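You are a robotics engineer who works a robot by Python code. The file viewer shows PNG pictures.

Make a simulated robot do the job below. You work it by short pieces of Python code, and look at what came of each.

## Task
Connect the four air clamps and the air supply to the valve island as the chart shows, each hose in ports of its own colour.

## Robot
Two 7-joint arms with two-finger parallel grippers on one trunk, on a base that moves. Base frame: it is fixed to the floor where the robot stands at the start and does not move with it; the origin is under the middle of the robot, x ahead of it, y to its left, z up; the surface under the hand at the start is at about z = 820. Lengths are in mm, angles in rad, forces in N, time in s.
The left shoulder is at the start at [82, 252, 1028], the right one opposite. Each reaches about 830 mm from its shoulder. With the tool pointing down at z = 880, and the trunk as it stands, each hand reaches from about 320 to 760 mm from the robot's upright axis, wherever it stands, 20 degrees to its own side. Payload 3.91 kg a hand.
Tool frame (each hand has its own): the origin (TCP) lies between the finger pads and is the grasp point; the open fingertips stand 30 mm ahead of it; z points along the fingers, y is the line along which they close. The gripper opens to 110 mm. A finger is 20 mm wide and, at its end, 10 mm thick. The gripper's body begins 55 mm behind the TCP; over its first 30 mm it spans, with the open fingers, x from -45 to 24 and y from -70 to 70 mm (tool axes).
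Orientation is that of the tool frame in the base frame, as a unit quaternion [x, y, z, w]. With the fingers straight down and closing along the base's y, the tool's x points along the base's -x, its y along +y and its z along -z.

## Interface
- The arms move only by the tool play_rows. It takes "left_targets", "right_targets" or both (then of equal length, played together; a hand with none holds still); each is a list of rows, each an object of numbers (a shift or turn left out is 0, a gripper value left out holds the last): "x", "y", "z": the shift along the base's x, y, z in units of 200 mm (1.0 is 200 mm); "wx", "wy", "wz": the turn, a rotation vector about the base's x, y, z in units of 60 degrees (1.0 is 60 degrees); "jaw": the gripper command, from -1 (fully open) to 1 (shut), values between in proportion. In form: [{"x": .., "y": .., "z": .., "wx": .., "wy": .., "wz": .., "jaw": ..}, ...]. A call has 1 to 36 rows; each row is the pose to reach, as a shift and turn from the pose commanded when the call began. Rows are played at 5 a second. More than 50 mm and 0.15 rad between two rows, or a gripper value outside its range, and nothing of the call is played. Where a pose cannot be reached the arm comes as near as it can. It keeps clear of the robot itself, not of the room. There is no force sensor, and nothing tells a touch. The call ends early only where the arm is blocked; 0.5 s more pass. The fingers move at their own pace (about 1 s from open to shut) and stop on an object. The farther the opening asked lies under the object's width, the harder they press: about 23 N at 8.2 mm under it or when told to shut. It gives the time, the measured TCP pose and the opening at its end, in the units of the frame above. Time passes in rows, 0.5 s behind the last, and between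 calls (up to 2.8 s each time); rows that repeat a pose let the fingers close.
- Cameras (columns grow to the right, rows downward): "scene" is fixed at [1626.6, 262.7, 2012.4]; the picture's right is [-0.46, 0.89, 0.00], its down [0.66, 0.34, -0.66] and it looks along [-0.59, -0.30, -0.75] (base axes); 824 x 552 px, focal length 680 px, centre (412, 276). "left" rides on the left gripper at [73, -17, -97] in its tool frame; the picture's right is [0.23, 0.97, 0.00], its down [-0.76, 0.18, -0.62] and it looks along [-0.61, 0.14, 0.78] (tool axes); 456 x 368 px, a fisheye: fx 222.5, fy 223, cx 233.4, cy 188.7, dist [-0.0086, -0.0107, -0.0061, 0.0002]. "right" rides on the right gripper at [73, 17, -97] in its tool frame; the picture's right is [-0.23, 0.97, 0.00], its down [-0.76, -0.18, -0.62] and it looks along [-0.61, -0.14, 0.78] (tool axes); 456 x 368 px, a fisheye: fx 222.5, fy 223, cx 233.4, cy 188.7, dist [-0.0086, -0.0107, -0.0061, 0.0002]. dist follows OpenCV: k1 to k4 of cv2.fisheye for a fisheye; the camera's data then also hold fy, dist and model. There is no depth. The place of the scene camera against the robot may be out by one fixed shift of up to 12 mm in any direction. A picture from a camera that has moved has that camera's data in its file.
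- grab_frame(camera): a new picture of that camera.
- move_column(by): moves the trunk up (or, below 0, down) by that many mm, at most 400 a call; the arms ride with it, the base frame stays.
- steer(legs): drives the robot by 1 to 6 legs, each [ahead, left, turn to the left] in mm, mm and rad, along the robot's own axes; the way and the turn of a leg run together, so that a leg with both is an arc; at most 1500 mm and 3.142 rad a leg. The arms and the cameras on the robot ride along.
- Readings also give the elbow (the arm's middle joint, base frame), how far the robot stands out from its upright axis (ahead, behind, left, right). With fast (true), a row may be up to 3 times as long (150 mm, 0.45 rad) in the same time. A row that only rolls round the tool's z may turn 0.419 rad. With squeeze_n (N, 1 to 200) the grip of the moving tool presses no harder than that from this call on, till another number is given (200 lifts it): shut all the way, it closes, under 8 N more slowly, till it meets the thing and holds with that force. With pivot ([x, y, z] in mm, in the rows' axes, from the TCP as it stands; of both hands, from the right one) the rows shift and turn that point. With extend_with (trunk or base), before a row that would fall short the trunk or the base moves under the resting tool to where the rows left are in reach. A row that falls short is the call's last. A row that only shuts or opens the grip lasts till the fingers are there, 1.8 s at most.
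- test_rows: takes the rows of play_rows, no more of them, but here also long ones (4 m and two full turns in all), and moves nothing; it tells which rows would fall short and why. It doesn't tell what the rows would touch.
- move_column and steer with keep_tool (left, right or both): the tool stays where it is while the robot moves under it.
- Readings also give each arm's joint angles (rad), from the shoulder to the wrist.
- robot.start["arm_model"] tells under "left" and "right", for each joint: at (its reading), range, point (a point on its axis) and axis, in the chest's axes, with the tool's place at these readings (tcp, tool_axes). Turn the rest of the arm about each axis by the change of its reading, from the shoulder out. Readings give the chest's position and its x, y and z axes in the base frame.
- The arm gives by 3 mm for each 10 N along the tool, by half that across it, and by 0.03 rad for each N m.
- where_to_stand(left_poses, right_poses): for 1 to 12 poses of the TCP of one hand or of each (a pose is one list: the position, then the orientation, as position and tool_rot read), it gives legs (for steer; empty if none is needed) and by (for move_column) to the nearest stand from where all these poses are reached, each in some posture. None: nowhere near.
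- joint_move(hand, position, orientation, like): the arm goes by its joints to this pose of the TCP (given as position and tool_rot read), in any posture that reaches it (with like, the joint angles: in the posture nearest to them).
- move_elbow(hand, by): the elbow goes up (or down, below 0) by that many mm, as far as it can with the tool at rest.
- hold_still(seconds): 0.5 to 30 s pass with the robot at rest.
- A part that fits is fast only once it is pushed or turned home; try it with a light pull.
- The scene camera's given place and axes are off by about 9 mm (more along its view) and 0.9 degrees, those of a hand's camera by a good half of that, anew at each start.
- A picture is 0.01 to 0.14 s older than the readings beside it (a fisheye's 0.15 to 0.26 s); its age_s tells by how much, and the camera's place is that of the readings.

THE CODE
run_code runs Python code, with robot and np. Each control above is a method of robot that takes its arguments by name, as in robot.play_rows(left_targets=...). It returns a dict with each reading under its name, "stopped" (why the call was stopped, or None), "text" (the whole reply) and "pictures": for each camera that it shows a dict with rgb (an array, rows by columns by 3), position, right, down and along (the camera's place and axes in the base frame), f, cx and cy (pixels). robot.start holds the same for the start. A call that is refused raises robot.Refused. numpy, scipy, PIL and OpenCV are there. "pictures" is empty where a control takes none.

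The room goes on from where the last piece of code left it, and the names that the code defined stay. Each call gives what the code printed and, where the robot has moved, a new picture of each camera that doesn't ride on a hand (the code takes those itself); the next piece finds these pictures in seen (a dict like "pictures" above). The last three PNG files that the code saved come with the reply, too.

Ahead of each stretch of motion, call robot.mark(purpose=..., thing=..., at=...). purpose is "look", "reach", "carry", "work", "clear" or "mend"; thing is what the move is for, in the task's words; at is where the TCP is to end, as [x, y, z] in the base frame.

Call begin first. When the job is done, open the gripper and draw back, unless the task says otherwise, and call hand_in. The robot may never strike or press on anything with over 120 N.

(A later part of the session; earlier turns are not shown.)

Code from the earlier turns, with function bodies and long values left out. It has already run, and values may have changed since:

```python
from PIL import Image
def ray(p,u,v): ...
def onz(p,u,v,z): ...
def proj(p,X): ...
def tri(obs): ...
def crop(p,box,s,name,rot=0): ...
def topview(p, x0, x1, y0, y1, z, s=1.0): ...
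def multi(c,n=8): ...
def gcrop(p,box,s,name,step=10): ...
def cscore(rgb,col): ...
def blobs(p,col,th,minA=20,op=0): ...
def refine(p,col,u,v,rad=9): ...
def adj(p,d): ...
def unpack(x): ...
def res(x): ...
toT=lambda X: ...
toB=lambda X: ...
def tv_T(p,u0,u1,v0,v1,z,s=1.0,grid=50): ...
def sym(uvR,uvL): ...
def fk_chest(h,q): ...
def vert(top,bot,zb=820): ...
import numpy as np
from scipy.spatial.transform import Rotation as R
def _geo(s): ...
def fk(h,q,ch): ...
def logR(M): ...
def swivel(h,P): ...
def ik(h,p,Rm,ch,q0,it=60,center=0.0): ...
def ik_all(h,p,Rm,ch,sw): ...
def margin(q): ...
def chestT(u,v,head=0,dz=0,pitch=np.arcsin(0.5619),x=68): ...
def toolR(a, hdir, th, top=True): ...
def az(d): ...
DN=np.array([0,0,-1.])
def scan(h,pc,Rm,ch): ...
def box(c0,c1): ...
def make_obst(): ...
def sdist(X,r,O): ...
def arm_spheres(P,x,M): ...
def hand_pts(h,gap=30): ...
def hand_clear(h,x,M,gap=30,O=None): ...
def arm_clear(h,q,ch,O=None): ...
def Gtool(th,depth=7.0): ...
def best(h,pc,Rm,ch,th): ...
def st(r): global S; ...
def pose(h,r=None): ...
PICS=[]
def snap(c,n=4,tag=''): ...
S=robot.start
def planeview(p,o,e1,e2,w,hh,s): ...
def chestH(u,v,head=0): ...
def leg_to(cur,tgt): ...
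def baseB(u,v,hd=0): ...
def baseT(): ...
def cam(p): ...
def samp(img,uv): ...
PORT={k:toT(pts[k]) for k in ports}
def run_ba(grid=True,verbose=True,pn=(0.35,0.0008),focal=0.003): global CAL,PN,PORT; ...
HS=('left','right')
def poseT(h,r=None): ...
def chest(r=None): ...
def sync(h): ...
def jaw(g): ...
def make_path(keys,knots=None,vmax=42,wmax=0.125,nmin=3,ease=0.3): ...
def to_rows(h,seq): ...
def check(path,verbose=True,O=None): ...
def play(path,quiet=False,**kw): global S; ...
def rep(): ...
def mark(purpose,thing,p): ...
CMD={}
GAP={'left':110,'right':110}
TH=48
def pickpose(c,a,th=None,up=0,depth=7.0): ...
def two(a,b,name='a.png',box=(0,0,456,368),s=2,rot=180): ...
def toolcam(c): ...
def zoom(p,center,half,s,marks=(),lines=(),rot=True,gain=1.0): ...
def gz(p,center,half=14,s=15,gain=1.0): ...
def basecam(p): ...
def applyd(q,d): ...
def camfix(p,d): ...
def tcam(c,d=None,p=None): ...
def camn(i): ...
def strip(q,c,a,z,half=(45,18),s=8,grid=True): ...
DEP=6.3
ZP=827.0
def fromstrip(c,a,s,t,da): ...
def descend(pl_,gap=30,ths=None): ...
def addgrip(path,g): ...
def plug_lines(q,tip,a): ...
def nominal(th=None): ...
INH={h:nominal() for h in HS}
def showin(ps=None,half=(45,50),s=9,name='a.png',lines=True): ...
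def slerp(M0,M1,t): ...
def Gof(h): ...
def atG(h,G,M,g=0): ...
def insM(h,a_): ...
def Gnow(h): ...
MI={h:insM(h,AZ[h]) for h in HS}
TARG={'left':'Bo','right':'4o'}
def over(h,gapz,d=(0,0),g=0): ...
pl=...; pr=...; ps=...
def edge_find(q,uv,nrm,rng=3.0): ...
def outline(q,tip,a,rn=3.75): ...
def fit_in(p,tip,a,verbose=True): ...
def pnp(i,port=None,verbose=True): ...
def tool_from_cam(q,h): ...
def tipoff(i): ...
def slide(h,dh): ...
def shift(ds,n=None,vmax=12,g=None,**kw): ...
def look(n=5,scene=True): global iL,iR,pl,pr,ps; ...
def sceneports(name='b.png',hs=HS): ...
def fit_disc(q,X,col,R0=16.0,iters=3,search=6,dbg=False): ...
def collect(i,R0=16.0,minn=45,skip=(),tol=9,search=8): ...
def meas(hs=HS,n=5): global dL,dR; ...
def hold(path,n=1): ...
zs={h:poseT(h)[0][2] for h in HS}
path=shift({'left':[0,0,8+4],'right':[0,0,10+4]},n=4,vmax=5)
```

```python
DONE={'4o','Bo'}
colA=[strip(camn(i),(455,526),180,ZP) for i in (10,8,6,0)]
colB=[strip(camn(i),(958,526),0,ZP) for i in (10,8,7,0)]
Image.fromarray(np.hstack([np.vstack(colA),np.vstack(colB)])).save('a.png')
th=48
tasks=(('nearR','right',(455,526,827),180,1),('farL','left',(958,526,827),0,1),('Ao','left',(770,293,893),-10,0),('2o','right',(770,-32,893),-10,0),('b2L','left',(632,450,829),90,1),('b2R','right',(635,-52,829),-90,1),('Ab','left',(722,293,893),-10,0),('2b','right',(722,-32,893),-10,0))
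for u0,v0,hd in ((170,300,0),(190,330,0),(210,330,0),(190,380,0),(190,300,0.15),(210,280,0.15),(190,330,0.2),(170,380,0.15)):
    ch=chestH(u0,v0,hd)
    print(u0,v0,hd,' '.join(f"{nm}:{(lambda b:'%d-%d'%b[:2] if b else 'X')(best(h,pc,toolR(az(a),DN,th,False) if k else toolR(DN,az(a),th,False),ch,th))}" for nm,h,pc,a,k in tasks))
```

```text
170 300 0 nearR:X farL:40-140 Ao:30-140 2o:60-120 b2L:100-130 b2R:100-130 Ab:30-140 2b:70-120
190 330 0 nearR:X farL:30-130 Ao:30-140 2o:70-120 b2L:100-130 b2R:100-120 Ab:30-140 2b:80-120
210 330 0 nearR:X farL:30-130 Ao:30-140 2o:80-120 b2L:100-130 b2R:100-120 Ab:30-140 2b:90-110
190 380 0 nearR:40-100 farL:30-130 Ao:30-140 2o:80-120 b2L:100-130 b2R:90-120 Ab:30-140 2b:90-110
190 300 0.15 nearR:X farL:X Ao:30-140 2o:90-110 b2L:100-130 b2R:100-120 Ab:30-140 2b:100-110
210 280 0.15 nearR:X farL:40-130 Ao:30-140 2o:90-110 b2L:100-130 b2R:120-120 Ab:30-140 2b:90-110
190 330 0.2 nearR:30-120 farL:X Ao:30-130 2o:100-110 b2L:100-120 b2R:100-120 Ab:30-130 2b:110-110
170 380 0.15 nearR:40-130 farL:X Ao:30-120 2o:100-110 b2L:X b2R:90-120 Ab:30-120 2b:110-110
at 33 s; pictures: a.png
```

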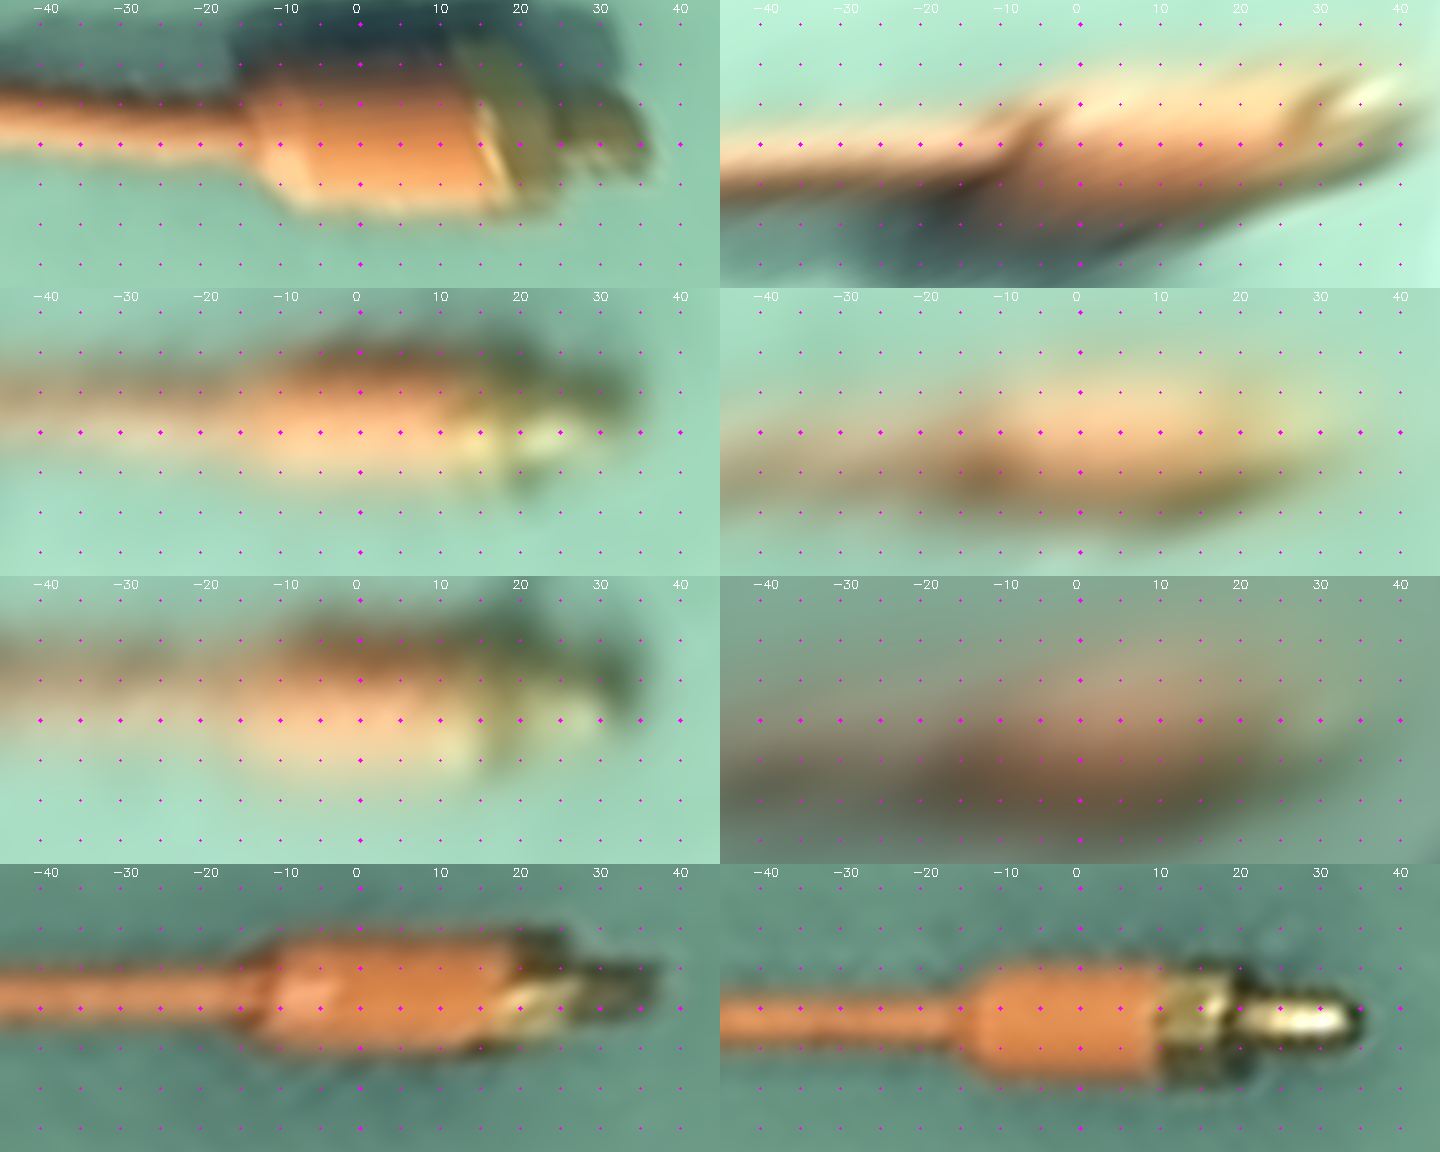

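```python
def vtest(base,seqs):
    """test long rows as if the base stood at base=(u,v,head)"""
    b=baseT(); Rz=R.from_euler('z',b[2]-base[2]).as_matrix(); kw={}
    for h,seq in seqs.items():
        kw[h+'_targets']=to_rows(h,[(Rz@(p-[base[0],base[1],0])+[b[0],b[1],0],Rz@M,40) for p,M in seq])
    return robot.test_rows(**kw)['text']
def inspose(port,a,gapz=12,th=None):
    th=th or TH; M=toolR(DN,az(a),th,False); return PORT[port]+[0,0,33+gapz]-M@Gtool(th,DEP),M
nearP=lambda up:pickpose((453.5,525,ZP),180,up=up,depth=DEP); farP=lambda up:pickpose((958,525,ZP),0,up=up,depth=DEP)
for base in ((190,380,0),(190,420,0),(170,400,0),(200,390,0.08)):
    b=baseT(); home=lambda h:(np.array([base[0]+430,base[1]+(250 if h=='left' else -200),1050.]),toolR(DN,az(0),TH,False))
    print(base,vtest(base,{'right':[home('right'),nearP(70),nearP(0),nearP(50),(np.array([600,300,980.]),toolR(DN,az(30),TH,False)),inspose('2o',-10,50),inspose('2o',-10,-20)],'left':[home('left')]*7}))
    midL=(np.array([base[0]+550,base[1]+200,1000.]),toolR(az(80),DN,60,False))
    print(base,vtest(base,{'left':[home('left'),midL,farP(70),farP(0),farP(60),(np.array([850,430,990.]),slerp(farP(0)[1],toolR(az(80),DN,60,False),1)),inspose('Ao',-10,50),inspose('Ao',-10,-20)]}))
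    ch=chestH(*base)
    for nm,h,(p,M) in (('near','right',nearP(0)),('far','left',farP(0)),('2o','right',inspose('2o',-10,-14))):
        print('   ',nm,[(sw,q.round(1).tolist(),round(arm_clear(h,q,ch)[0])) for sw in (70,100) for q in ik_all(h,p,M,ch,sw) if q[5]<0 and q[1]<1.7])
```

```text
(190, 380, 0) left hand would fall short: row 1, 2, 3, 4, 5, 6, 7 (row 1: joint 4 at its end (1 is at the shoulder); short by 17.0 mm and 0.0 rad; the last pose is in reach with the trunk moved by 50.0 mm; with extend_with the robot looks for a place from which the rows are in reach)
right hand would fall short: row 1 (row 1: joint 4 at its end (1 is at the shoulder); short by 5.0 mm and 0.0 rad; another posture of the arm reaches the last pose; with extend_with the robot looks for a place from which the rows are in reach)
(190, 380, 0) left hand would fall short: row 1, 6, 7 (row 1: joint 4 at its end (1 is at the shoulder); short by 17.0 mm and 0.0 rad; another posture of the arm reaches the last pose; with extend_with the robot looks for a place from which the rows are in reach)
    near [(70, [1.4, -0.2, -1.6, 1.1, 1.8, -1.6, 1.3], 93), (100, [1.7, -0.3, -2.0, 1.1, 2.3, -1.3, 1.2], 93)]
    far [(70, [1.5, 0.1, -1.3, 0.6, 0.6, -0.7, -2.4], 69), (100, [1.6, 0.1, -1.8, 0.6, 1.0, -0.6, -2.2], 69)]
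    2o [(70, [0.7, 1.0, -0.6, 1.9, 0.4, -1.0, 0.9], 95), (100, [1.6, 1.2, -1.7, 1.9, 0.4, -0.8, 1.4], 88)]
(190, 420, 0) left hand would fall short: row 1, 2, 3, 4, 5, 6, 7 (row 1: joint 4 at its end (1 is at the shoulder); short by 17.0 mm and 0.0 rad; the last pose is in reach with the trunk moved by 50.0 mm; with extend_with the robot looks for a place from which the rows are in reach)
right hand would fall short: row 1 (row 1: joint 4 at its end (1 is at the shoulder); short by 5.0 mm and 0.0 rad; another posture of the arm reaches the last pose; with extend_with the robot looks for a place from which the rows are in reach)
(190, 420, 0) left hand would fall short: row 1, 6, 7 (row 1: joint 4 at its end (1 is at the shoulder); short by 17.0 mm and 0.0 rad; another posture of the arm reaches the last pose; with extend_with the robot looks for a place from which the rows are in reach)
    near [(70, [1.4, -0.1, -1.6, 1.3, 1.8, -1.6, 1.4], 93), (100, [1.7, -0.2, -2.0, 1.3, 2.2, -1.3, 1.3], 93)]
    far [(70, [1.5, -0.0, -1.3, 0.5, 0.7, -0.7, -2.4], 69), (100, [1.6, -0.0, -1.8, 0.5, 1.1, -0.6, -2.2], 69)]
    2o [(70, [0.7, 1.0, -0.5, 1.8, 0.5, -1.0, 0.8], 95), (100, [1.5, 1.3, -1.6, 1.8, 0.5, -0.7, 1.3], 95)]
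(170, 400, 0) left hand would fall short: row 1, 2, 3, 4, 5, 6, 7 (row 1: joint 4 at its end (1 is at the shoulder); short by 17.0 mm and 0.0 rad; the last pose is in reach with the trunk moved by 50.0 mm; with extend_with the robot looks for a place from which the rows are in reach)
right hand would fall short: row 1 (row 1: joint 4 at its end (1 is at the shoulder); short by 5.0 mm and 0.0 rad; another posture of the arm reaches the last pose; with extend_with the robot looks for a place from which the rows are in reach)
(170, 400, 0) left hand would fall short: row 1, 4, 6, 7 (row 1: joint 4 at its end (1 is at the shoulder); short by 17.0 mm and 0.0 rad; another posture of the arm reaches the last pose; with extend_with the robot looks for a place from which the rows are in reach)
    near [(70, [1.4, -0.2, -1.6, 1.1, 1.8, -1.6, 1.3], 93), (100, [1.7, -0.2, -2.0, 1.1, 2.2, -1.4, 1.2], 93)]
    far []
    2o [(70, [0.8, 1.0, -0.6, 1.8, 0.5, -1.0, 0.8], 95), (100, [1.6, 1.2, -1.7, 1.8, 0.5, -0.8, 1.3], 95)]
(200, 390, 0.08) right hand would fall short: row 1, 2, 5, 6 (row 1: joint 4 at its end (1 is at the shoulder); short by 27.0 mm and 0.035 rad; another posture of the arm reaches the last pose; with extend_with the robot looks for a place from which the rows are in reach)
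(200, 390, 0.08) left hand would fall short: row 6, 7 (row 6: the arm would meet the robot's body; short by 55.0 mm and 0.541 rad; another posture of the arm reaches the last pose; with extend_with the robot looks for a place from which the rows are in reach)
    near [(70, [1.4, -0.1, -1.6, 1.3, 1.8, -1.5, 1.4], 93), (100, [1.7, -0.2, -2.0, 1.3, 2.2, -1.2, 1.3], 93)]
    far [(70, [1.5, -0.1, -1.3, 0.4, 0.7, -0.7, -2.5], 69), (100, [1.6, -0.1, -1.8, 0.4, 1.2, -0.6, -2.4], 69)]
    2o [(70, [0.4, 1.0, -0.3, 2.0, 0.4, -1.0, 0.9], 95), (100, [1.3, 1.4, -1.4, 2.0, 0.4, -0.8, 1.4], 88)]
at 33 s; pictures: scene
```

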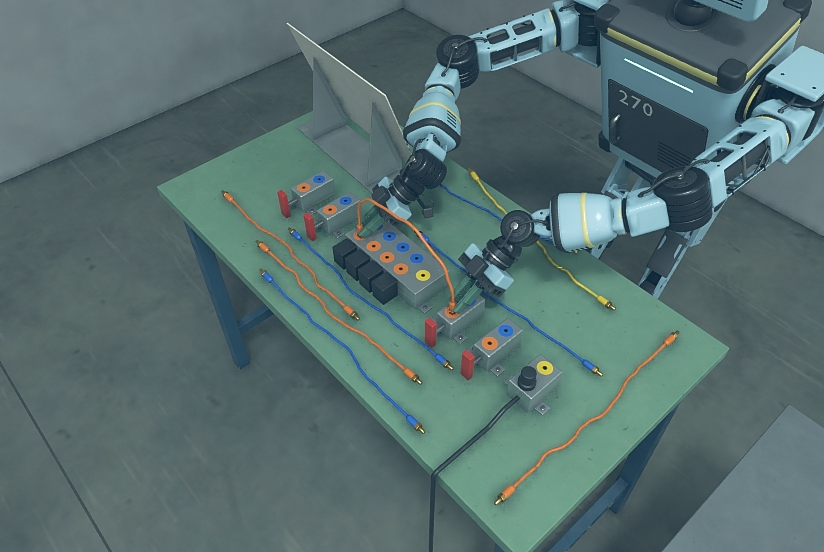

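```python
tasks=(('nearL','left',(455,526,827),180,1),('nearL2','left',(460,500,827),150,1),('farL','left',(958,526,827),0,1),('Ao','left',(770,293,893),0,0),('2oL30','left',(770,-32,893),-30,0),('2oL45','left',(770,-32,893),-45,0),('b2L','left',(632,450,829),90,1),('b2R','right',(635,-52,829),-90,1),('Ab','left',(722,293,893),-10,0),('2b','right',(722,-32,893),-15,0))
for u0,v0,hd in ((170,250,0),(190,250,0),(190,280,0),(170,220,0),(170,250,-0.1),(150,280,-0.15),(150,250,-0.15),(130,280,-0.25)):
    ch=chestH(u0,v0,hd)
    print(u0,v0,hd,' '.join(f"{nm}:{(lambda b:'%d-%d'%b[:2] if b else 'X')(best(h,pc,toolR(az(a),DN,th,False) if k else toolR(DN,az(a),th,False),ch,th))}" for nm,h,pc,a,k in tasks))
    print('     q4',[round(ik_all(h,p,M,ch,100)[0][3],2) if ik_all(h,p,M,ch,100) else None for h,(p,M) in (('left',farP(0)),('left',inspose('2o',-40,-24)))])
```

```text
170 250 0 nearL:80-120 nearL2:90-130 farL:60-140 Ao:30-130 2oL30:X 2oL45:X b2L:100-130 b2R:100-130 Ab:30-130 2b:60-120
     q4 [np.float64(0.44), None]
190 250 0 nearL:80-120 nearL2:90-120 farL:40-130 Ao:30-130 2oL30:X 2oL45:X b2L:100-130 b2R:110-130 Ab:40-130 2b:60-120
     q4 [np.float64(0.73), None]
190 280 0 nearL:80-120 nearL2:90-130 farL:30-130 Ao:30-140 2oL30:X 2oL45:X b2L:100-130 b2R:100-130 Ab:30-130 2b:70-120
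     q4 [np.float64(0.74), None]
170 220 0 nearL:90-120 nearL2:90-120 farL:100-110 Ao:30-130 2oL30:X 2oL45:70-90 b2L:100-130 b2R:100-130 Ab:40-130 2b:50-120
     q4 [np.float64(0.39), np.float64(0.82)]
170 250 -0.1 nearL:80-120 nearL2:90-120 farL:40-130 Ao:30-130 2oL30:X 2oL45:50-110 b2L:100-130 b2R:100-130 Ab:40-130 2b:50-120
     q4 [np.float64(0.78), np.float64(0.82)]
150 280 -0.15 nearL:80-120 nearL2:90-120 farL:40-140 Ao:30-130 2oL30:X 2oL45:X b2L:100-130 b2R:90-130 Ab:40-130 2b:40-130
     q4 [np.float64(0.71), None]
150 250 -0.15 nearL:80-120 nearL2:90-120 farL:40-140 Ao:30-130 2oL30:70-80 2oL45:40-120 b2L:100-130 b2R:90-130 Ab:40-130 2b:40-130
     q4 [np.float64(0.7), np.float64(0.8)]
130 280 -0.25 nearL:80-120 nearL2:90-120 farL:40-140 Ao:30-130 2oL30:X 2oL45:30-130 b2L:100-130 b2R:80-130 Ab:40-130 2b:30-130
     q4 [np.float64(0.75), np.float64(0.66)]
at 33 s; pictures: none, as the robot has not moved
```

```python
tasks=(('R180','right',(455,526,827),180,1),('R165','right',(455,520,827),165,1),('R150','right',(455,520,827),150,1),('R150b','right',(430,540,827),150,1),('farL','left',(958,526,827),0,1),('Ao','left',(770,293,893),0,0),('2o','right',(770,-32,893),-10,0),('b2L','left',(632,450,829),90,1),('b2R','right',(635,-52,829),-90,1),('Ab','left',(722,293,893),-10,0),('2b','right',(722,-32,893),-15,0))
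for u0,v0,hd in ((180,300,0),(180,340,0),(185,370,0),(190,400,0),(170,400,-0.08),(160,420,-0.12)):
    ch=chestH(u0,v0,hd)
    print(u0,v0,hd,' '.join(f"{nm}:{(lambda b:'%d-%d'%b[:2] if b else 'X')(best(h,pc,toolR(az(a),DN,th,False) if k else toolR(DN,az(a),th,False),ch,th))}" for nm,h,pc,a,k in tasks))
```

```text
180 300 0 R180:X R165:X R150:40-100 R150b:50-80 farL:30-130 Ao:30-140 2o:60-120 b2L:100-130 b2R:100-130 Ab:30-140 2b:70-120
180 340 0 R180:X R165:40-100 R150:30-120 R150b:30-110 farL:30-130 Ao:30-140 2o:70-120 b2L:100-130 b2R:90-130 Ab:30-140 2b:80-120
185 370 0 R180:50-90 R165:30-120 R150:30-120 R150b:30-120 farL:30-130 Ao:30-140 2o:80-120 b2L:100-130 b2R:90-120 Ab:30-140 2b:90-110
190 400 0 R180:40-110 R165:30-120 R150:30-120 R150b:30-120 farL:30-130 Ao:30-130 2o:80-120 b2L:100-130 b2R:90-120 Ab:30-130 2b:90-110
170 400 -0.08 R180:60-80 R165:30-120 R150:30-120 R150b:30-120 farL:30-130 Ao:30-140 2o:60-120 b2L:100-130 b2R:80-130 Ab:30-140 2b:70-120
160 420 -0.12 R180:60-80 R165:40-120 R150:30-120 R150b:30-120 farL:30-130 Ao:30-140 2o:40-120 b2L:100-130 b2R:70-130 Ab:30-140 2b:60-120
at 33 s; pictures: none, as the robot has not moved
```

```python
def relkeys(h,dz=-4,g=30,back=50):
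    p,M=CMD[h]; p1=p+[0,0,dz]; return [(p1,M,g)]
def release(hs=HS,dz=-4,g=30):
    return {h:[(CMD[h][0]+[0,0,dz],CMD[h][1],0),(CMD[h][0]+[0,0,dz],CMD[h][1],g)] for h in hs}
def join(rel,keys,**kw):
    sv=dict(CMD),dict(GAP)
    for h in rel: CMD[h]=rel[h][-1][:2]; GAP[h]=rel[h][-1][2]
    path=make_path(keys,**kw); CMD.update(sv[0]); GAP.update(sv[1]); n=len(next(iter(rel.values())))
    return {h:(list(rel[h]) if h in rel else [(*CMD[h],GAP[h])]*n)+list(path[h]) for h in path}
def back(h,d,dz=0,g=None): p,M=CMD[h]; return (p-d*M[:,2]+[0,0,dz],M,g)
def predrive(base,p,M):
    b=baseT(); Rz=R.from_euler('z',b[2]-base[2]).as_matrix(); return Rz@(np.array(p,float)-[base[0],base[1],0])+[b[0],b[1],0],Rz@M
B2=(170,400,-0.08)
pF,MF=predrive(B2,*farP(150)); print(pF)
rollz=lambda M,d: M@R.from_euler('z',d,degrees=True).as_matrix()
Mmid=toolR(az(90),DN,90,False); Mmid=R.from_rotvec(np.radians(-42)*np.array([0,1,0])).as_matrix()@Mmid
keys={'left':[back('left',50,-4),(np.array([700,290,1010.]),Mmid,36),(pF,MF,42)],
      'right':[back('right',50,-4),(np.array([610,-30,1000.]),toolR(DN,az(-10),42,False),36),(np.array([520,10,1020.]),toolR(DN,az(0),25,False),42)]}
path=join(release(),keys,vmax=40,wmax=0.14,ease=0.15); rp=check(path); print(len(path['left']))
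```

```text
[809.76299645 388.57778673 999.68565083]
left rows 36 arm (96, 'clB', 10, 0) hand (17, 'clB', 70, 0) margin 0.27 err 0.000 [ 2.08  0.25 -2.23  0.96  1.41 -0.69 -2.08] sw 126
right rows 36 arm (34, 'chart', 6, 1) hand (16, 'island', 70, 0) margin 0.34 err 0.000 [ 1.86  0.84 -1.55  2.17  1.11 -1.48  1.35] sw 89
arm-arm 130
every row is in reach
36
at 33 s; pictures: scene
```

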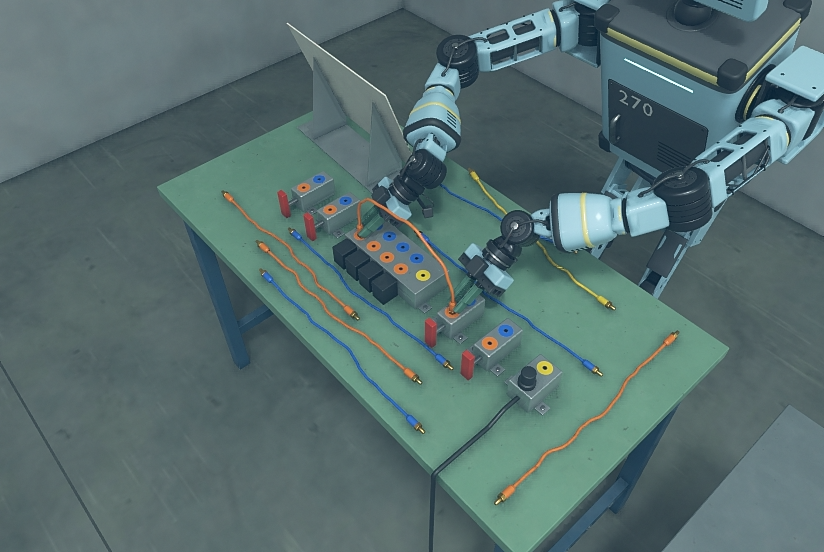

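```python
keys={'left':[back('left',50,-4)],'right':[back('right',50,-4)]}
mark('clear','orange hose',keys['right'][0][0])
play(join(release(),keys,vmax=25),quiet=True); look(3); two(pl,pr,'a.png')
mark('reach','second orange hose',farP(0)[0])
keys={'left':[(np.array([715,290,1005.]),Mmid,36),(pF,MF,42)],
      'right':[(np.array([610,-30,1000.]),toolR(DN,az(-10),42,False),36),(np.array([520,10,1020.]),toolR(DN,az(0),25,False),42)]}
path=make_path(keys,vmax=40,wmax=0.14,ease=0.15); rp=check(path); play(path)
leg=leg_to(S['robot x, y, heading'],baseB(*B2)); print(leg)
```

```text
["left joints allow a turn about the tool's z of: [4.887, -2.618]", "right joints allow a turn about the tool's z of: [2.793, -5.061]"]
left rows 24 arm (145, 'clB', 10, 0) hand (53, 'clB', 70, 0) margin 0.23 err 0.000 [ 2.08  0.23 -2.27  0.94  1.46 -0.66 -2.09] sw 128
right rows 24 arm (55, 'chart', 6, 0) hand (52, 'island', 70, 0) margin 0.35 err 0.000 [ 1.87  0.84 -1.58  2.17  1.11 -1.46  1.36] sw 90
arm-arm 130
every row is in reach
["left joints allow a turn about the tool's z of: [0.873, -6.109]", "right joints allow a turn about the tool's z of: [1.745, -4.538]"]
left p [808.5 388.7 999.4] err [-1.3  0.1 -0.3] [-3.  1. -2.] gap 41.8 q [ 2.04  0.27 -2.13  0.95  1.34 -0.73 -2.1 ] sw 120 clr 155 knob
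right p [ 520.5   10.3 1021.3] err [0.5 0.3 1.3] [-2. -5. -2.] gap 41.0 q [ 1.91  0.84 -1.61  2.17  1.12 -1.44  1.37] sw 91 clr 165 chart
t 40.3 chest [  73.4  198.6 1209.6]
[114.17076179858056, 204.62302145688193, -0.08271750913588516]
at 40 s; pictures: scene, a.png
```

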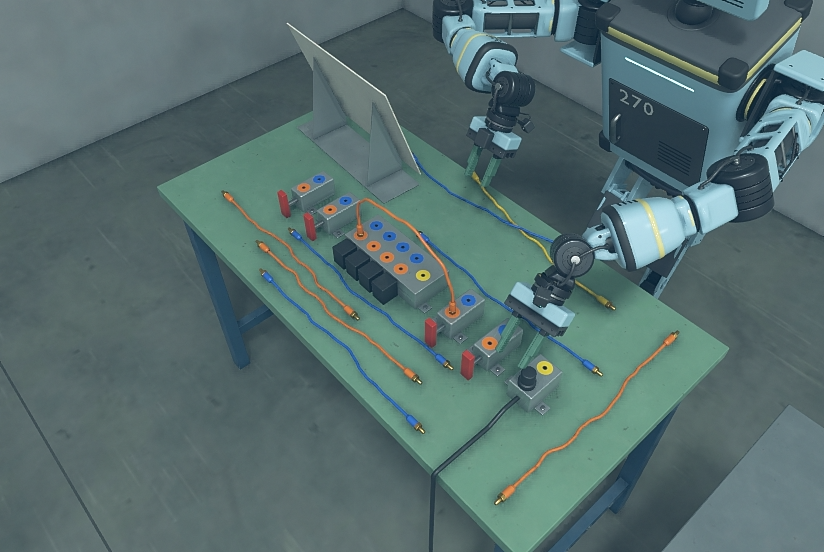

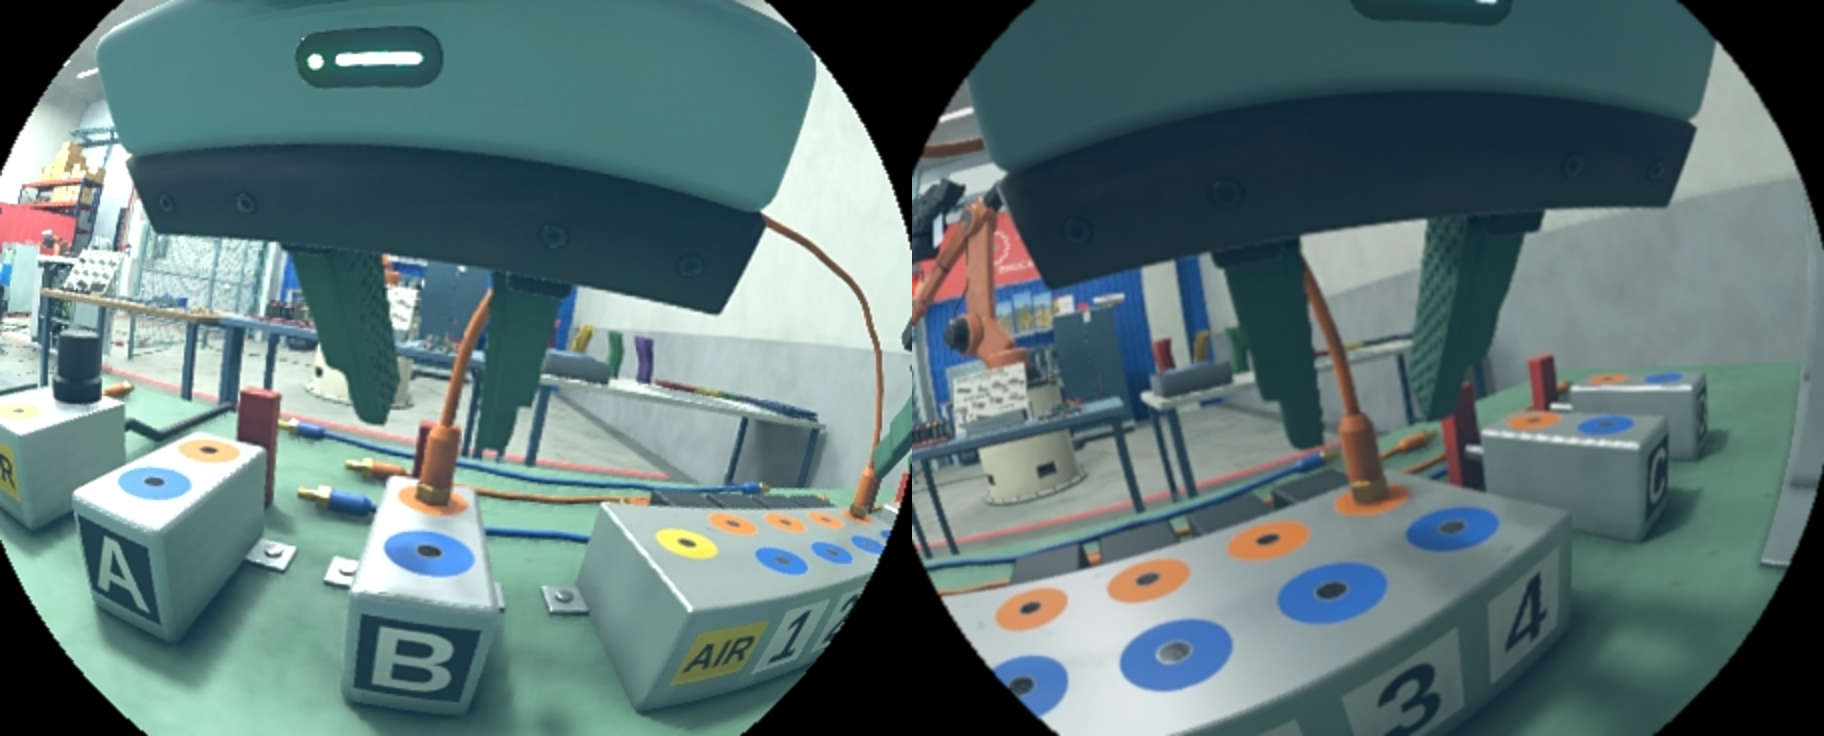

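```python
look(3); iA=iR; psA=ps; two(pl,pr,'b.png')
def drive(legs):
    global S
    r=robot.steer(legs=legs); S=r
    if r['stopped']: print('STOPPED',r['text'])
    for h in HS: sync(h)
    print('base',baseT().round(3)); rep()
drive([leg])
look(5); two(pl,pr,'a.png')
```

```text
STOPPED clock: 46.8
left_position: [1052.8, 152.9, 1000.1]
left_tool_rot: [0.919, -0.163, 0.352, 0.064]
left_finger_gap: 41.8
left_joint angles: [2.035, 0.269, -2.124, 0.949, 1.339, -0.731, -2.101]
left_elbow: [753.1, 430.5, 1230.5]
right_position: [631.6, -67.8, 1020.3]
right_tool_rot: [0.211, 0.953, -0.048, 0.213]
right_finger_gap: 41.0
right_joint angles: [1.911, 0.838, -1.614, 2.169, 1.121, -1.44, 1.368]
right_elbow: [345.1, -252.8, 1206.0]
trunk travel left (down, up): [-459.0, 55.0]
robot x, y, heading: [283.9, 302.6, -0.436]
stands out: [788.0, 280.0, 397.0, 544.0]
chest position: [306.1, 290.8, 1209.8]
chest axes: [[0.8566, -0.3987, -0.3276], [0.422, 0.9066, 0.0], [0.297, -0.1383, 0.9448]]
stopped in leg 1: the robot was blocked (the scanner: something stands in the base's way); the commanded pose is now the measured one
base [159.594 383.009  -0.077]
left p [ 932.1  512.8 1000.1] err [0. 0. 0.] [0. 0. 0.] gap 41.8 q [ 2.04  0.27 -2.12  0.95  1.34 -0.73 -2.1 ] sw 120 clr 166 knob
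right p [ 615.2  158.3 1020.3] err [0. 0. 0.] [0. 0. 0.] gap 41.0 q [ 1.91  0.84 -1.61  2.17  1.12 -1.44  1.37] sw 91 clr 156 chart
t 46.8 chest [ 184.5  379.8 1209.8]
at 47 s; pictures: scene, b.png, a.png
```

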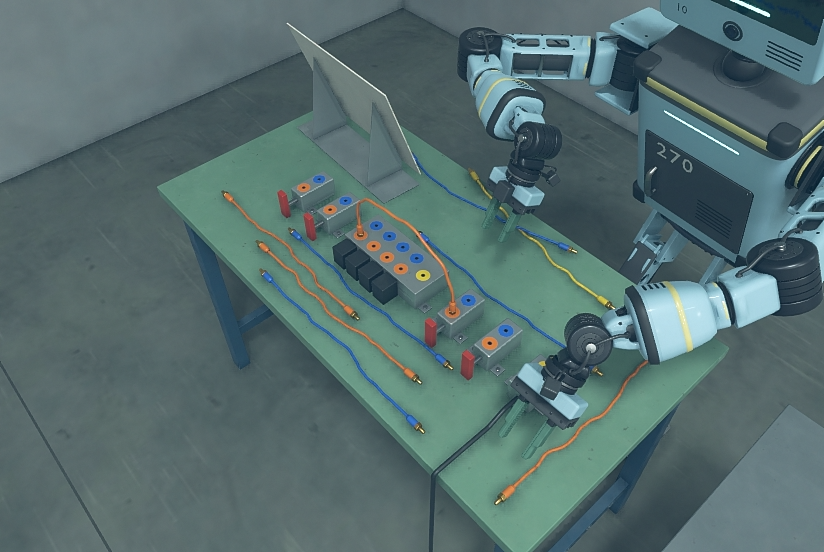

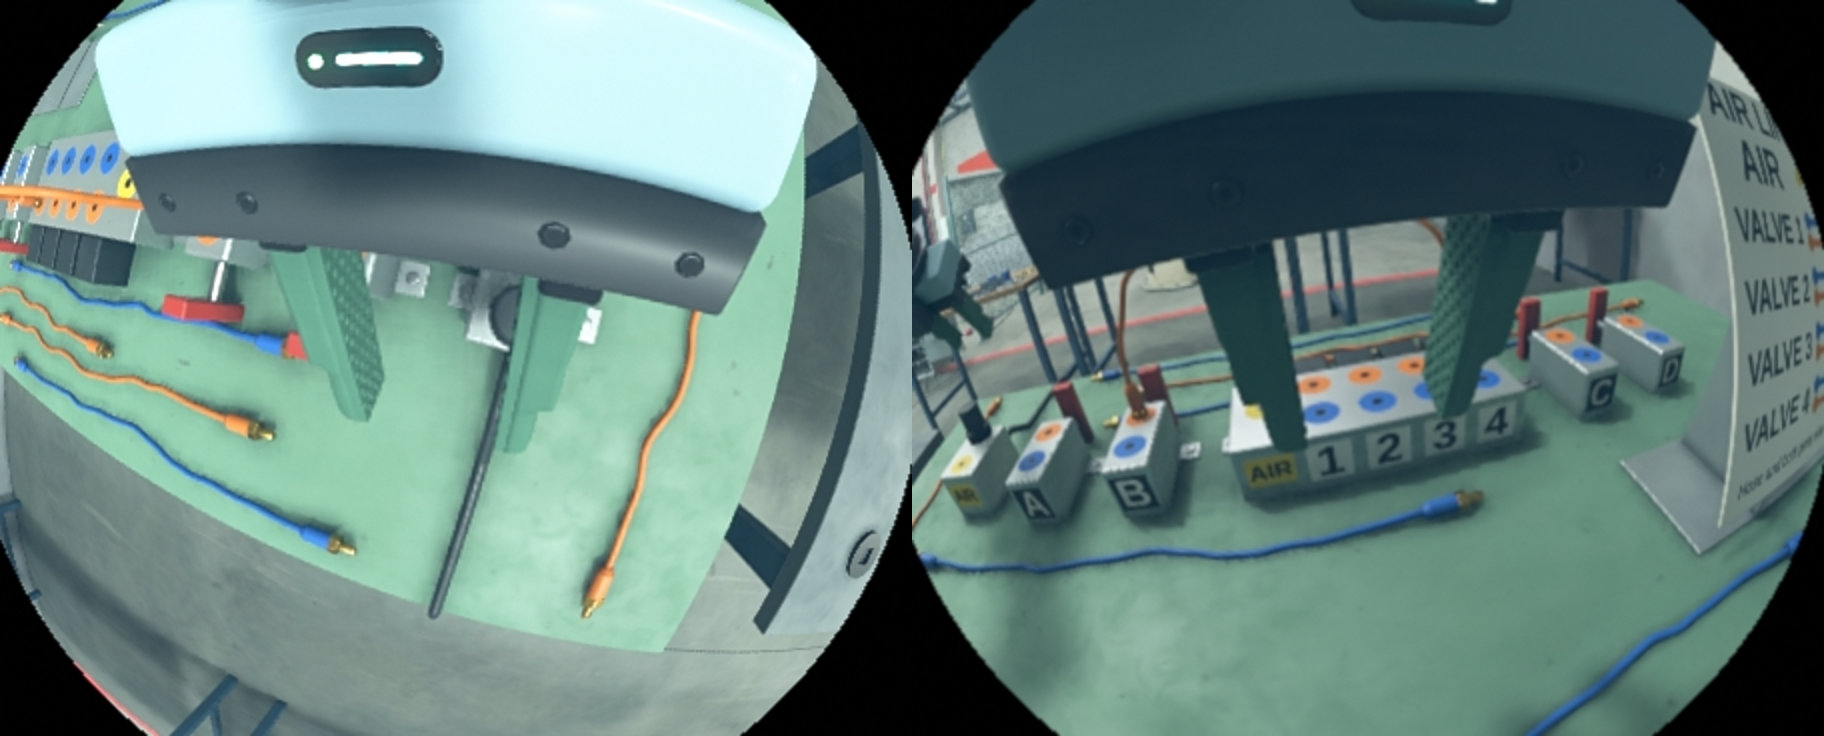

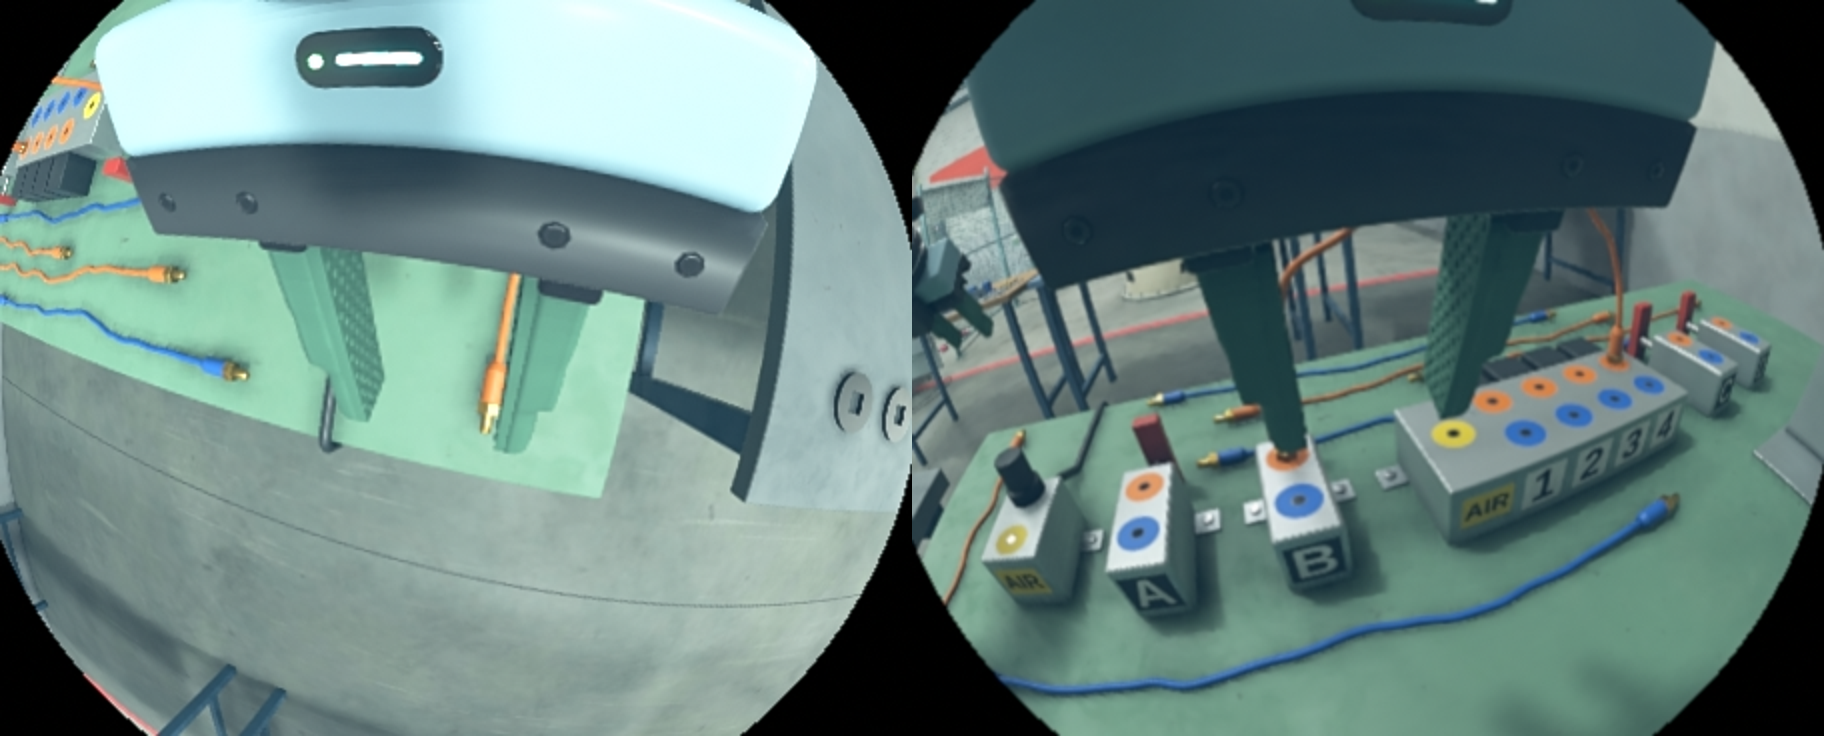

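```python
for i in (iR,iA,iA-1): print(collect(i,skip=DONE))
Image.fromarray(np.vstack([strip(cam(pl),(958,526),0,ZP),strip(cam(PICS[iA-1]),(958,526),0,ZP),strip(cam(ps),(958,526),0,ZP)])).save('a.png')
for th in (48,46):
    p,M=pickpose((958,525,ZP),0,th,depth=DEP); path=make_path({'left':[(p+[0,0,25],M,32),(p,M,30)]},vmax=30); check(path)
```

```text
['Cb', '4b', '3b', '2b', '1b', 'Bb', 'Ab', '3o', '2o', '1o', 'Ao', 'Iy', 'Sy']
['Cb', '2b', '1b', 'Bb', 'Ab', 'Co', '3o', '2o', '1o', 'Ao', 'Sy']
['2b', '1b', '1o']
left rows 7 arm (69, 'knob', 10, 6) hand (15, 'table', 69, 6) margin 0.33 err 0.000 [ 1.64  0.07 -2.    0.37  1.39 -0.52 -2.42] sw 113
arm-arm 268
every row is in reach
left rows 7 arm (66, 'knob', 10, 6) hand (14, 'table', 69, 6) margin 0.43 err 0.000 [ 1.66  0.1  -2.05  0.46  1.29 -0.49 -2.26] sw 116
arm-arm 272
every row is in reach
at 47 s; pictures: scene, a.png
```

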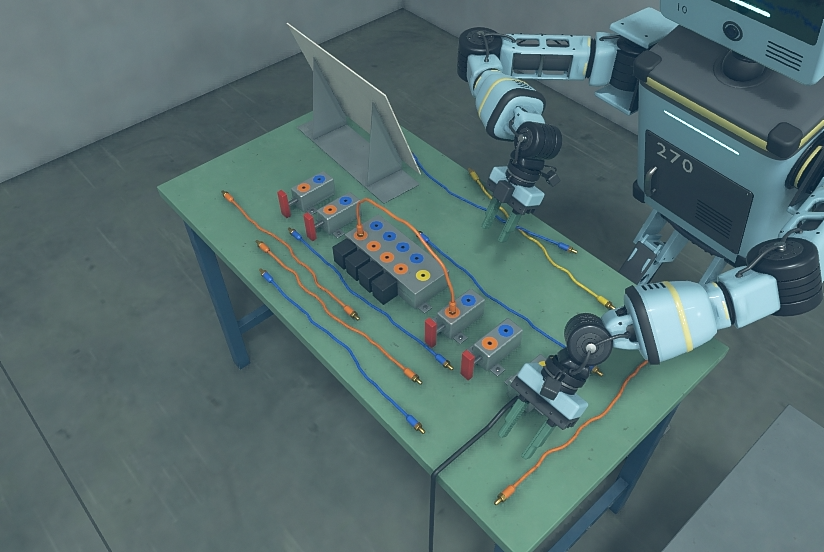

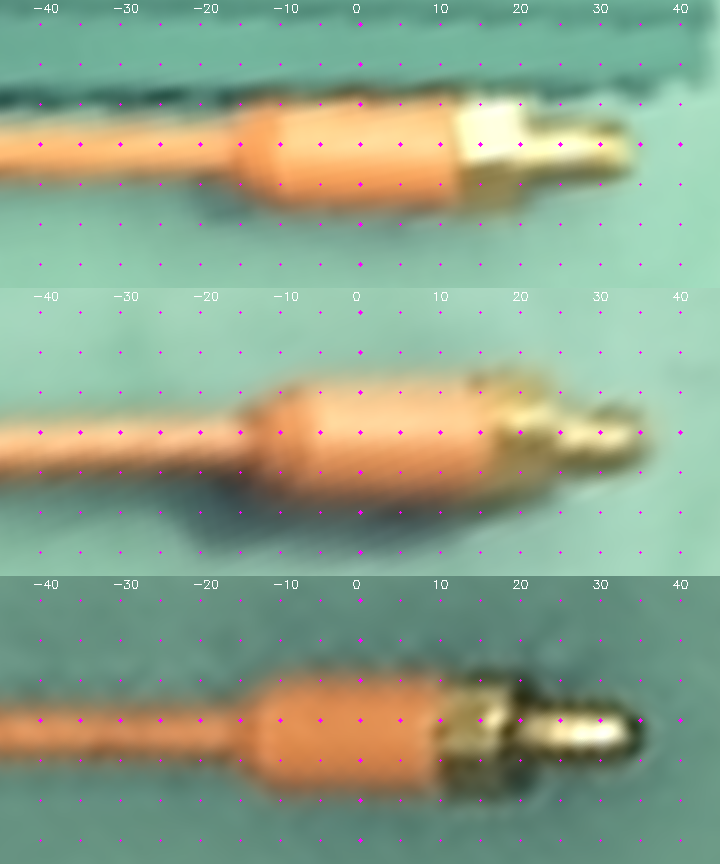

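```python
GD=35
def nominal(th=None):
    t=np.radians(th or TH); a=np.array([np.sin(t),0,np.cos(t)]); return Gtool(th or TH,DEP)+GD*a,a
def Gof(h): tip,a=INH[h]; return tip-GD*a
def over(h,gapz,d=(0,0),g=0): return atG(h,PORT[TARG[h]]+[d[0],d[1],GD+gapz],MI[h],g)
ch=chest()
for a_,th in ((180,48),(180,52),(170,48),(165,50)):
    p,M=pickpose((453.5,525,ZP),a_,th,depth=DEP)
    print(a_,th,[(sw,round(margin(q),2)) for sw in range(40,121,20) for q in ik_all('right',p,M,ch,sw) if q[5]<0 and q[1]<1.7])
    Mv=toolR(az(a_),DN,90,False)
    path=make_path({'right':[(np.array([560,340,1000.]),Mv,42),(p+[0,0,70],M,42),(p,M,30)]},vmax=45,wmax=0.14,ease=0.15); check({'right':path['right']})
```

```text
180 48 [(60, np.float64(0.02)), (80, np.float64(0.02))]
right rows 17 arm (93, 'table', 10, 16) hand (15, 'table', 69, 16) margin 0.02 err 0.000 [ 1.45 -0.38 -1.67  0.83  1.87 -1.64  1.15] sw 76
arm-arm 31
right hand would fall short: row 14, 15, 16, 17 (row 14: the arm would meet the robot's body; short by 3.0 mm and 0.0 rad; the last pose is in reach with the trunk moved by -50.0 mm; with extend_with the robot looks for a place from which the rows are in reach)
180 52 [(40, np.float64(0.01)), (60, np.float64(0.05)), (80, np.float64(0.05)), (100, np.float64(0.01))]
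right rows 16 arm (101, 'table', 10, 15) hand (15, 'table', 69, 15) margin 0.05 err 0.000 [ 1.46 -0.35 -1.68  0.93  1.83 -1.6   1.21] sw 77
arm-arm 38
right hand would fall short: row 15, 16 (row 15: the arm would meet the robot's body; short by 29.0 mm and 0.0 rad; the last pose is in reach with the trunk moved by -50.0 mm; with extend_with the robot looks for a place from which the rows are in reach)
170 48 [(40, np.float64(0.08)), (60, np.float64(0.12)), (80, np.float64(0.12)), (100, np.float64(0.07))]
right rows 17 arm (93, 'table', 10, 16) hand (15, 'table', 69, 16) margin 0.12 err 0.000 [ 1.42 -0.28 -1.61  0.99  1.85 -1.55  1.34] sw 72
arm-arm 43
every row is in reach
165 50 [(40, np.float64(0.13)), (60, np.float64(0.17)), (80, np.float64(0.17)), (100, np.float64(0.12)), (120, np.float64(0.04))]
right rows 16 arm (97, 'table', 10, 15) hand (15, 'table', 69, 15) margin 0.18 err 0.000 [ 1.41 -0.22 -1.6   1.09  1.8  -1.48  1.46] sw 71
arm-arm 53
every row is in reach
at 47 s; pictures: scene
```

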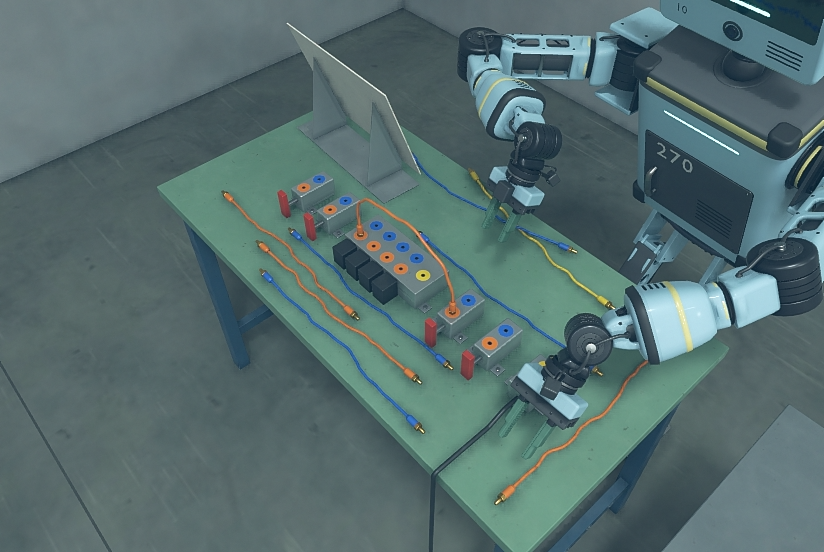

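```python
THH={'left':46,'right':48}
path=descend({'left':(np.array([957.3,525,ZP]),0)},ths=THH); rp=check(path)
play(addgrip(path,0)); INH['left']=nominal(46)
ZERR={'left':(poseT('left')[0]-CMD['left'][0])[2]}
pl=snap('left',6); showin([pl]); fit_in(pl,*INH['left'])
```

```text
left rows 11 arm (66, 'knob', 10, 10) hand (14, 'table', 69, 10) margin 0.44 err 0.000 [ 1.66  0.11 -2.04  0.47  1.27 -0.49 -2.24] sw 115
arm-arm 272
every row is in reach
["left joints allow a turn about the tool's z of: [0.873, -5.411]"]
left p [941.6 524.3 849.7] err [-1.9 -0.7  0.5] [ 5. -0. -2.] gap 13.0 q [ 1.67  0.12 -2.08  0.5   1.27 -0.49 -2.21] sw 117 clr 65 knob
right p [ 615.2  158.3 1020.2] err [ 0.   0.  -0.1] [0. 0. 0.] gap 41.0 q [ 1.91  0.84 -1.61  2.17  1.12 -1.44  1.37] sw 91 clr 156 chart
t 49.8 chest [ 184.5  379.8 1209.8]
left tip [19.33 -1.25 49.57] dia 5.26 hex [-1.14  1.1 ] sd 0.04 0.16 0.16
at 50 s; pictures: scene, a.png
```

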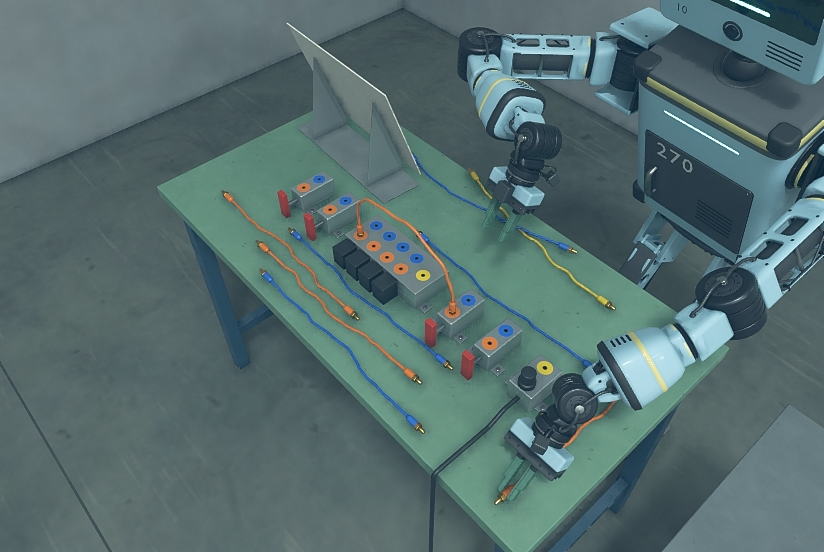

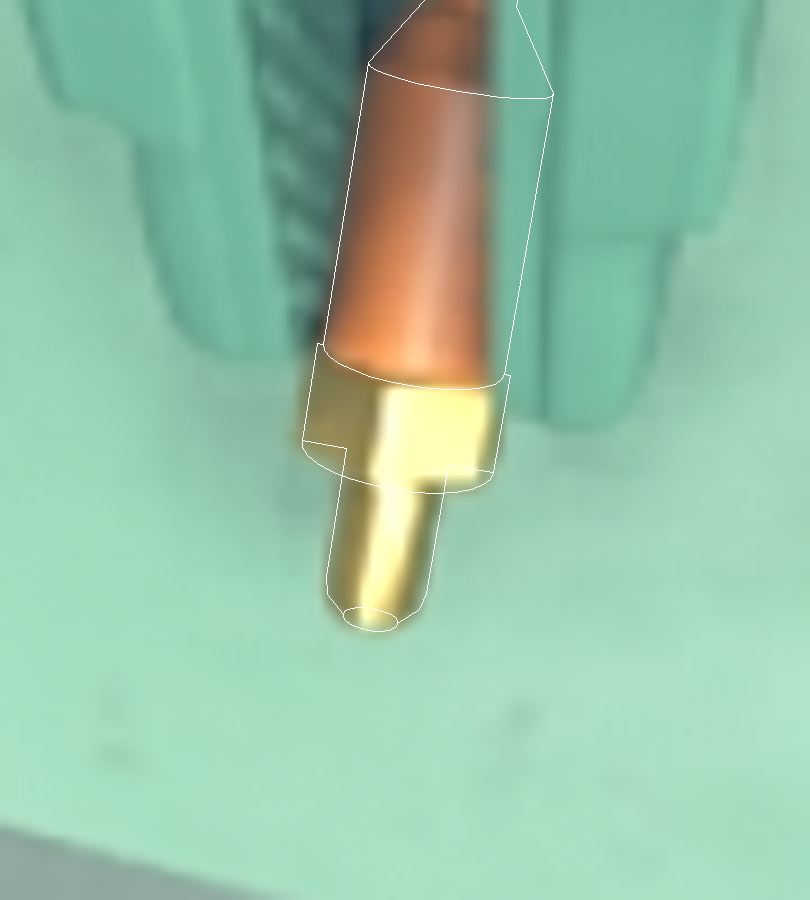

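```python
M0={'left':CMD['left'][1]}
pN,MN=pickpose((456,523,ZP),166,49,up=55,depth=DEP)
keys={'left':[atG('left',(950,524,870),M0['left']),atG('left',(885,510,1000),rollz(M0['left'],10)),atG('left',(875,505,1015),rollz(M0['left'],15))],
      'right':[(np.array([600,200,1015.]),slerp(CMD['right'][1],MN,0.15),42),(np.array([530,380,980.]),slerp(CMD['right'][1],MN,0.7),42),(pN,MN,42)]}
path=make_path(keys,vmax=36,wmax=0.13,ease=0.2); rp=check(path); print(keys['left'][-1][1]@INH['left'][1])
```

```text
left rows 14 arm (69, 'knob', 10, 0) hand (25, 'table', 69, 0) margin 0.46 err 0.000 [ 2.16  0.44 -2.08  1.43  1.06 -0.9  -2.04] sw 116
right rows 14 arm (150, 'chart', 3, 1) hand (70, 'table', 69, 13) margin 0.20 err 0.000 [ 1.52 -0.2  -1.58  1.18  1.92 -1.51  1.52] sw 75
arm-arm 67
every row is in reach
[ 0.98236833 -0.18617884 -0.01702671]
at 51 s; pictures: scene
```

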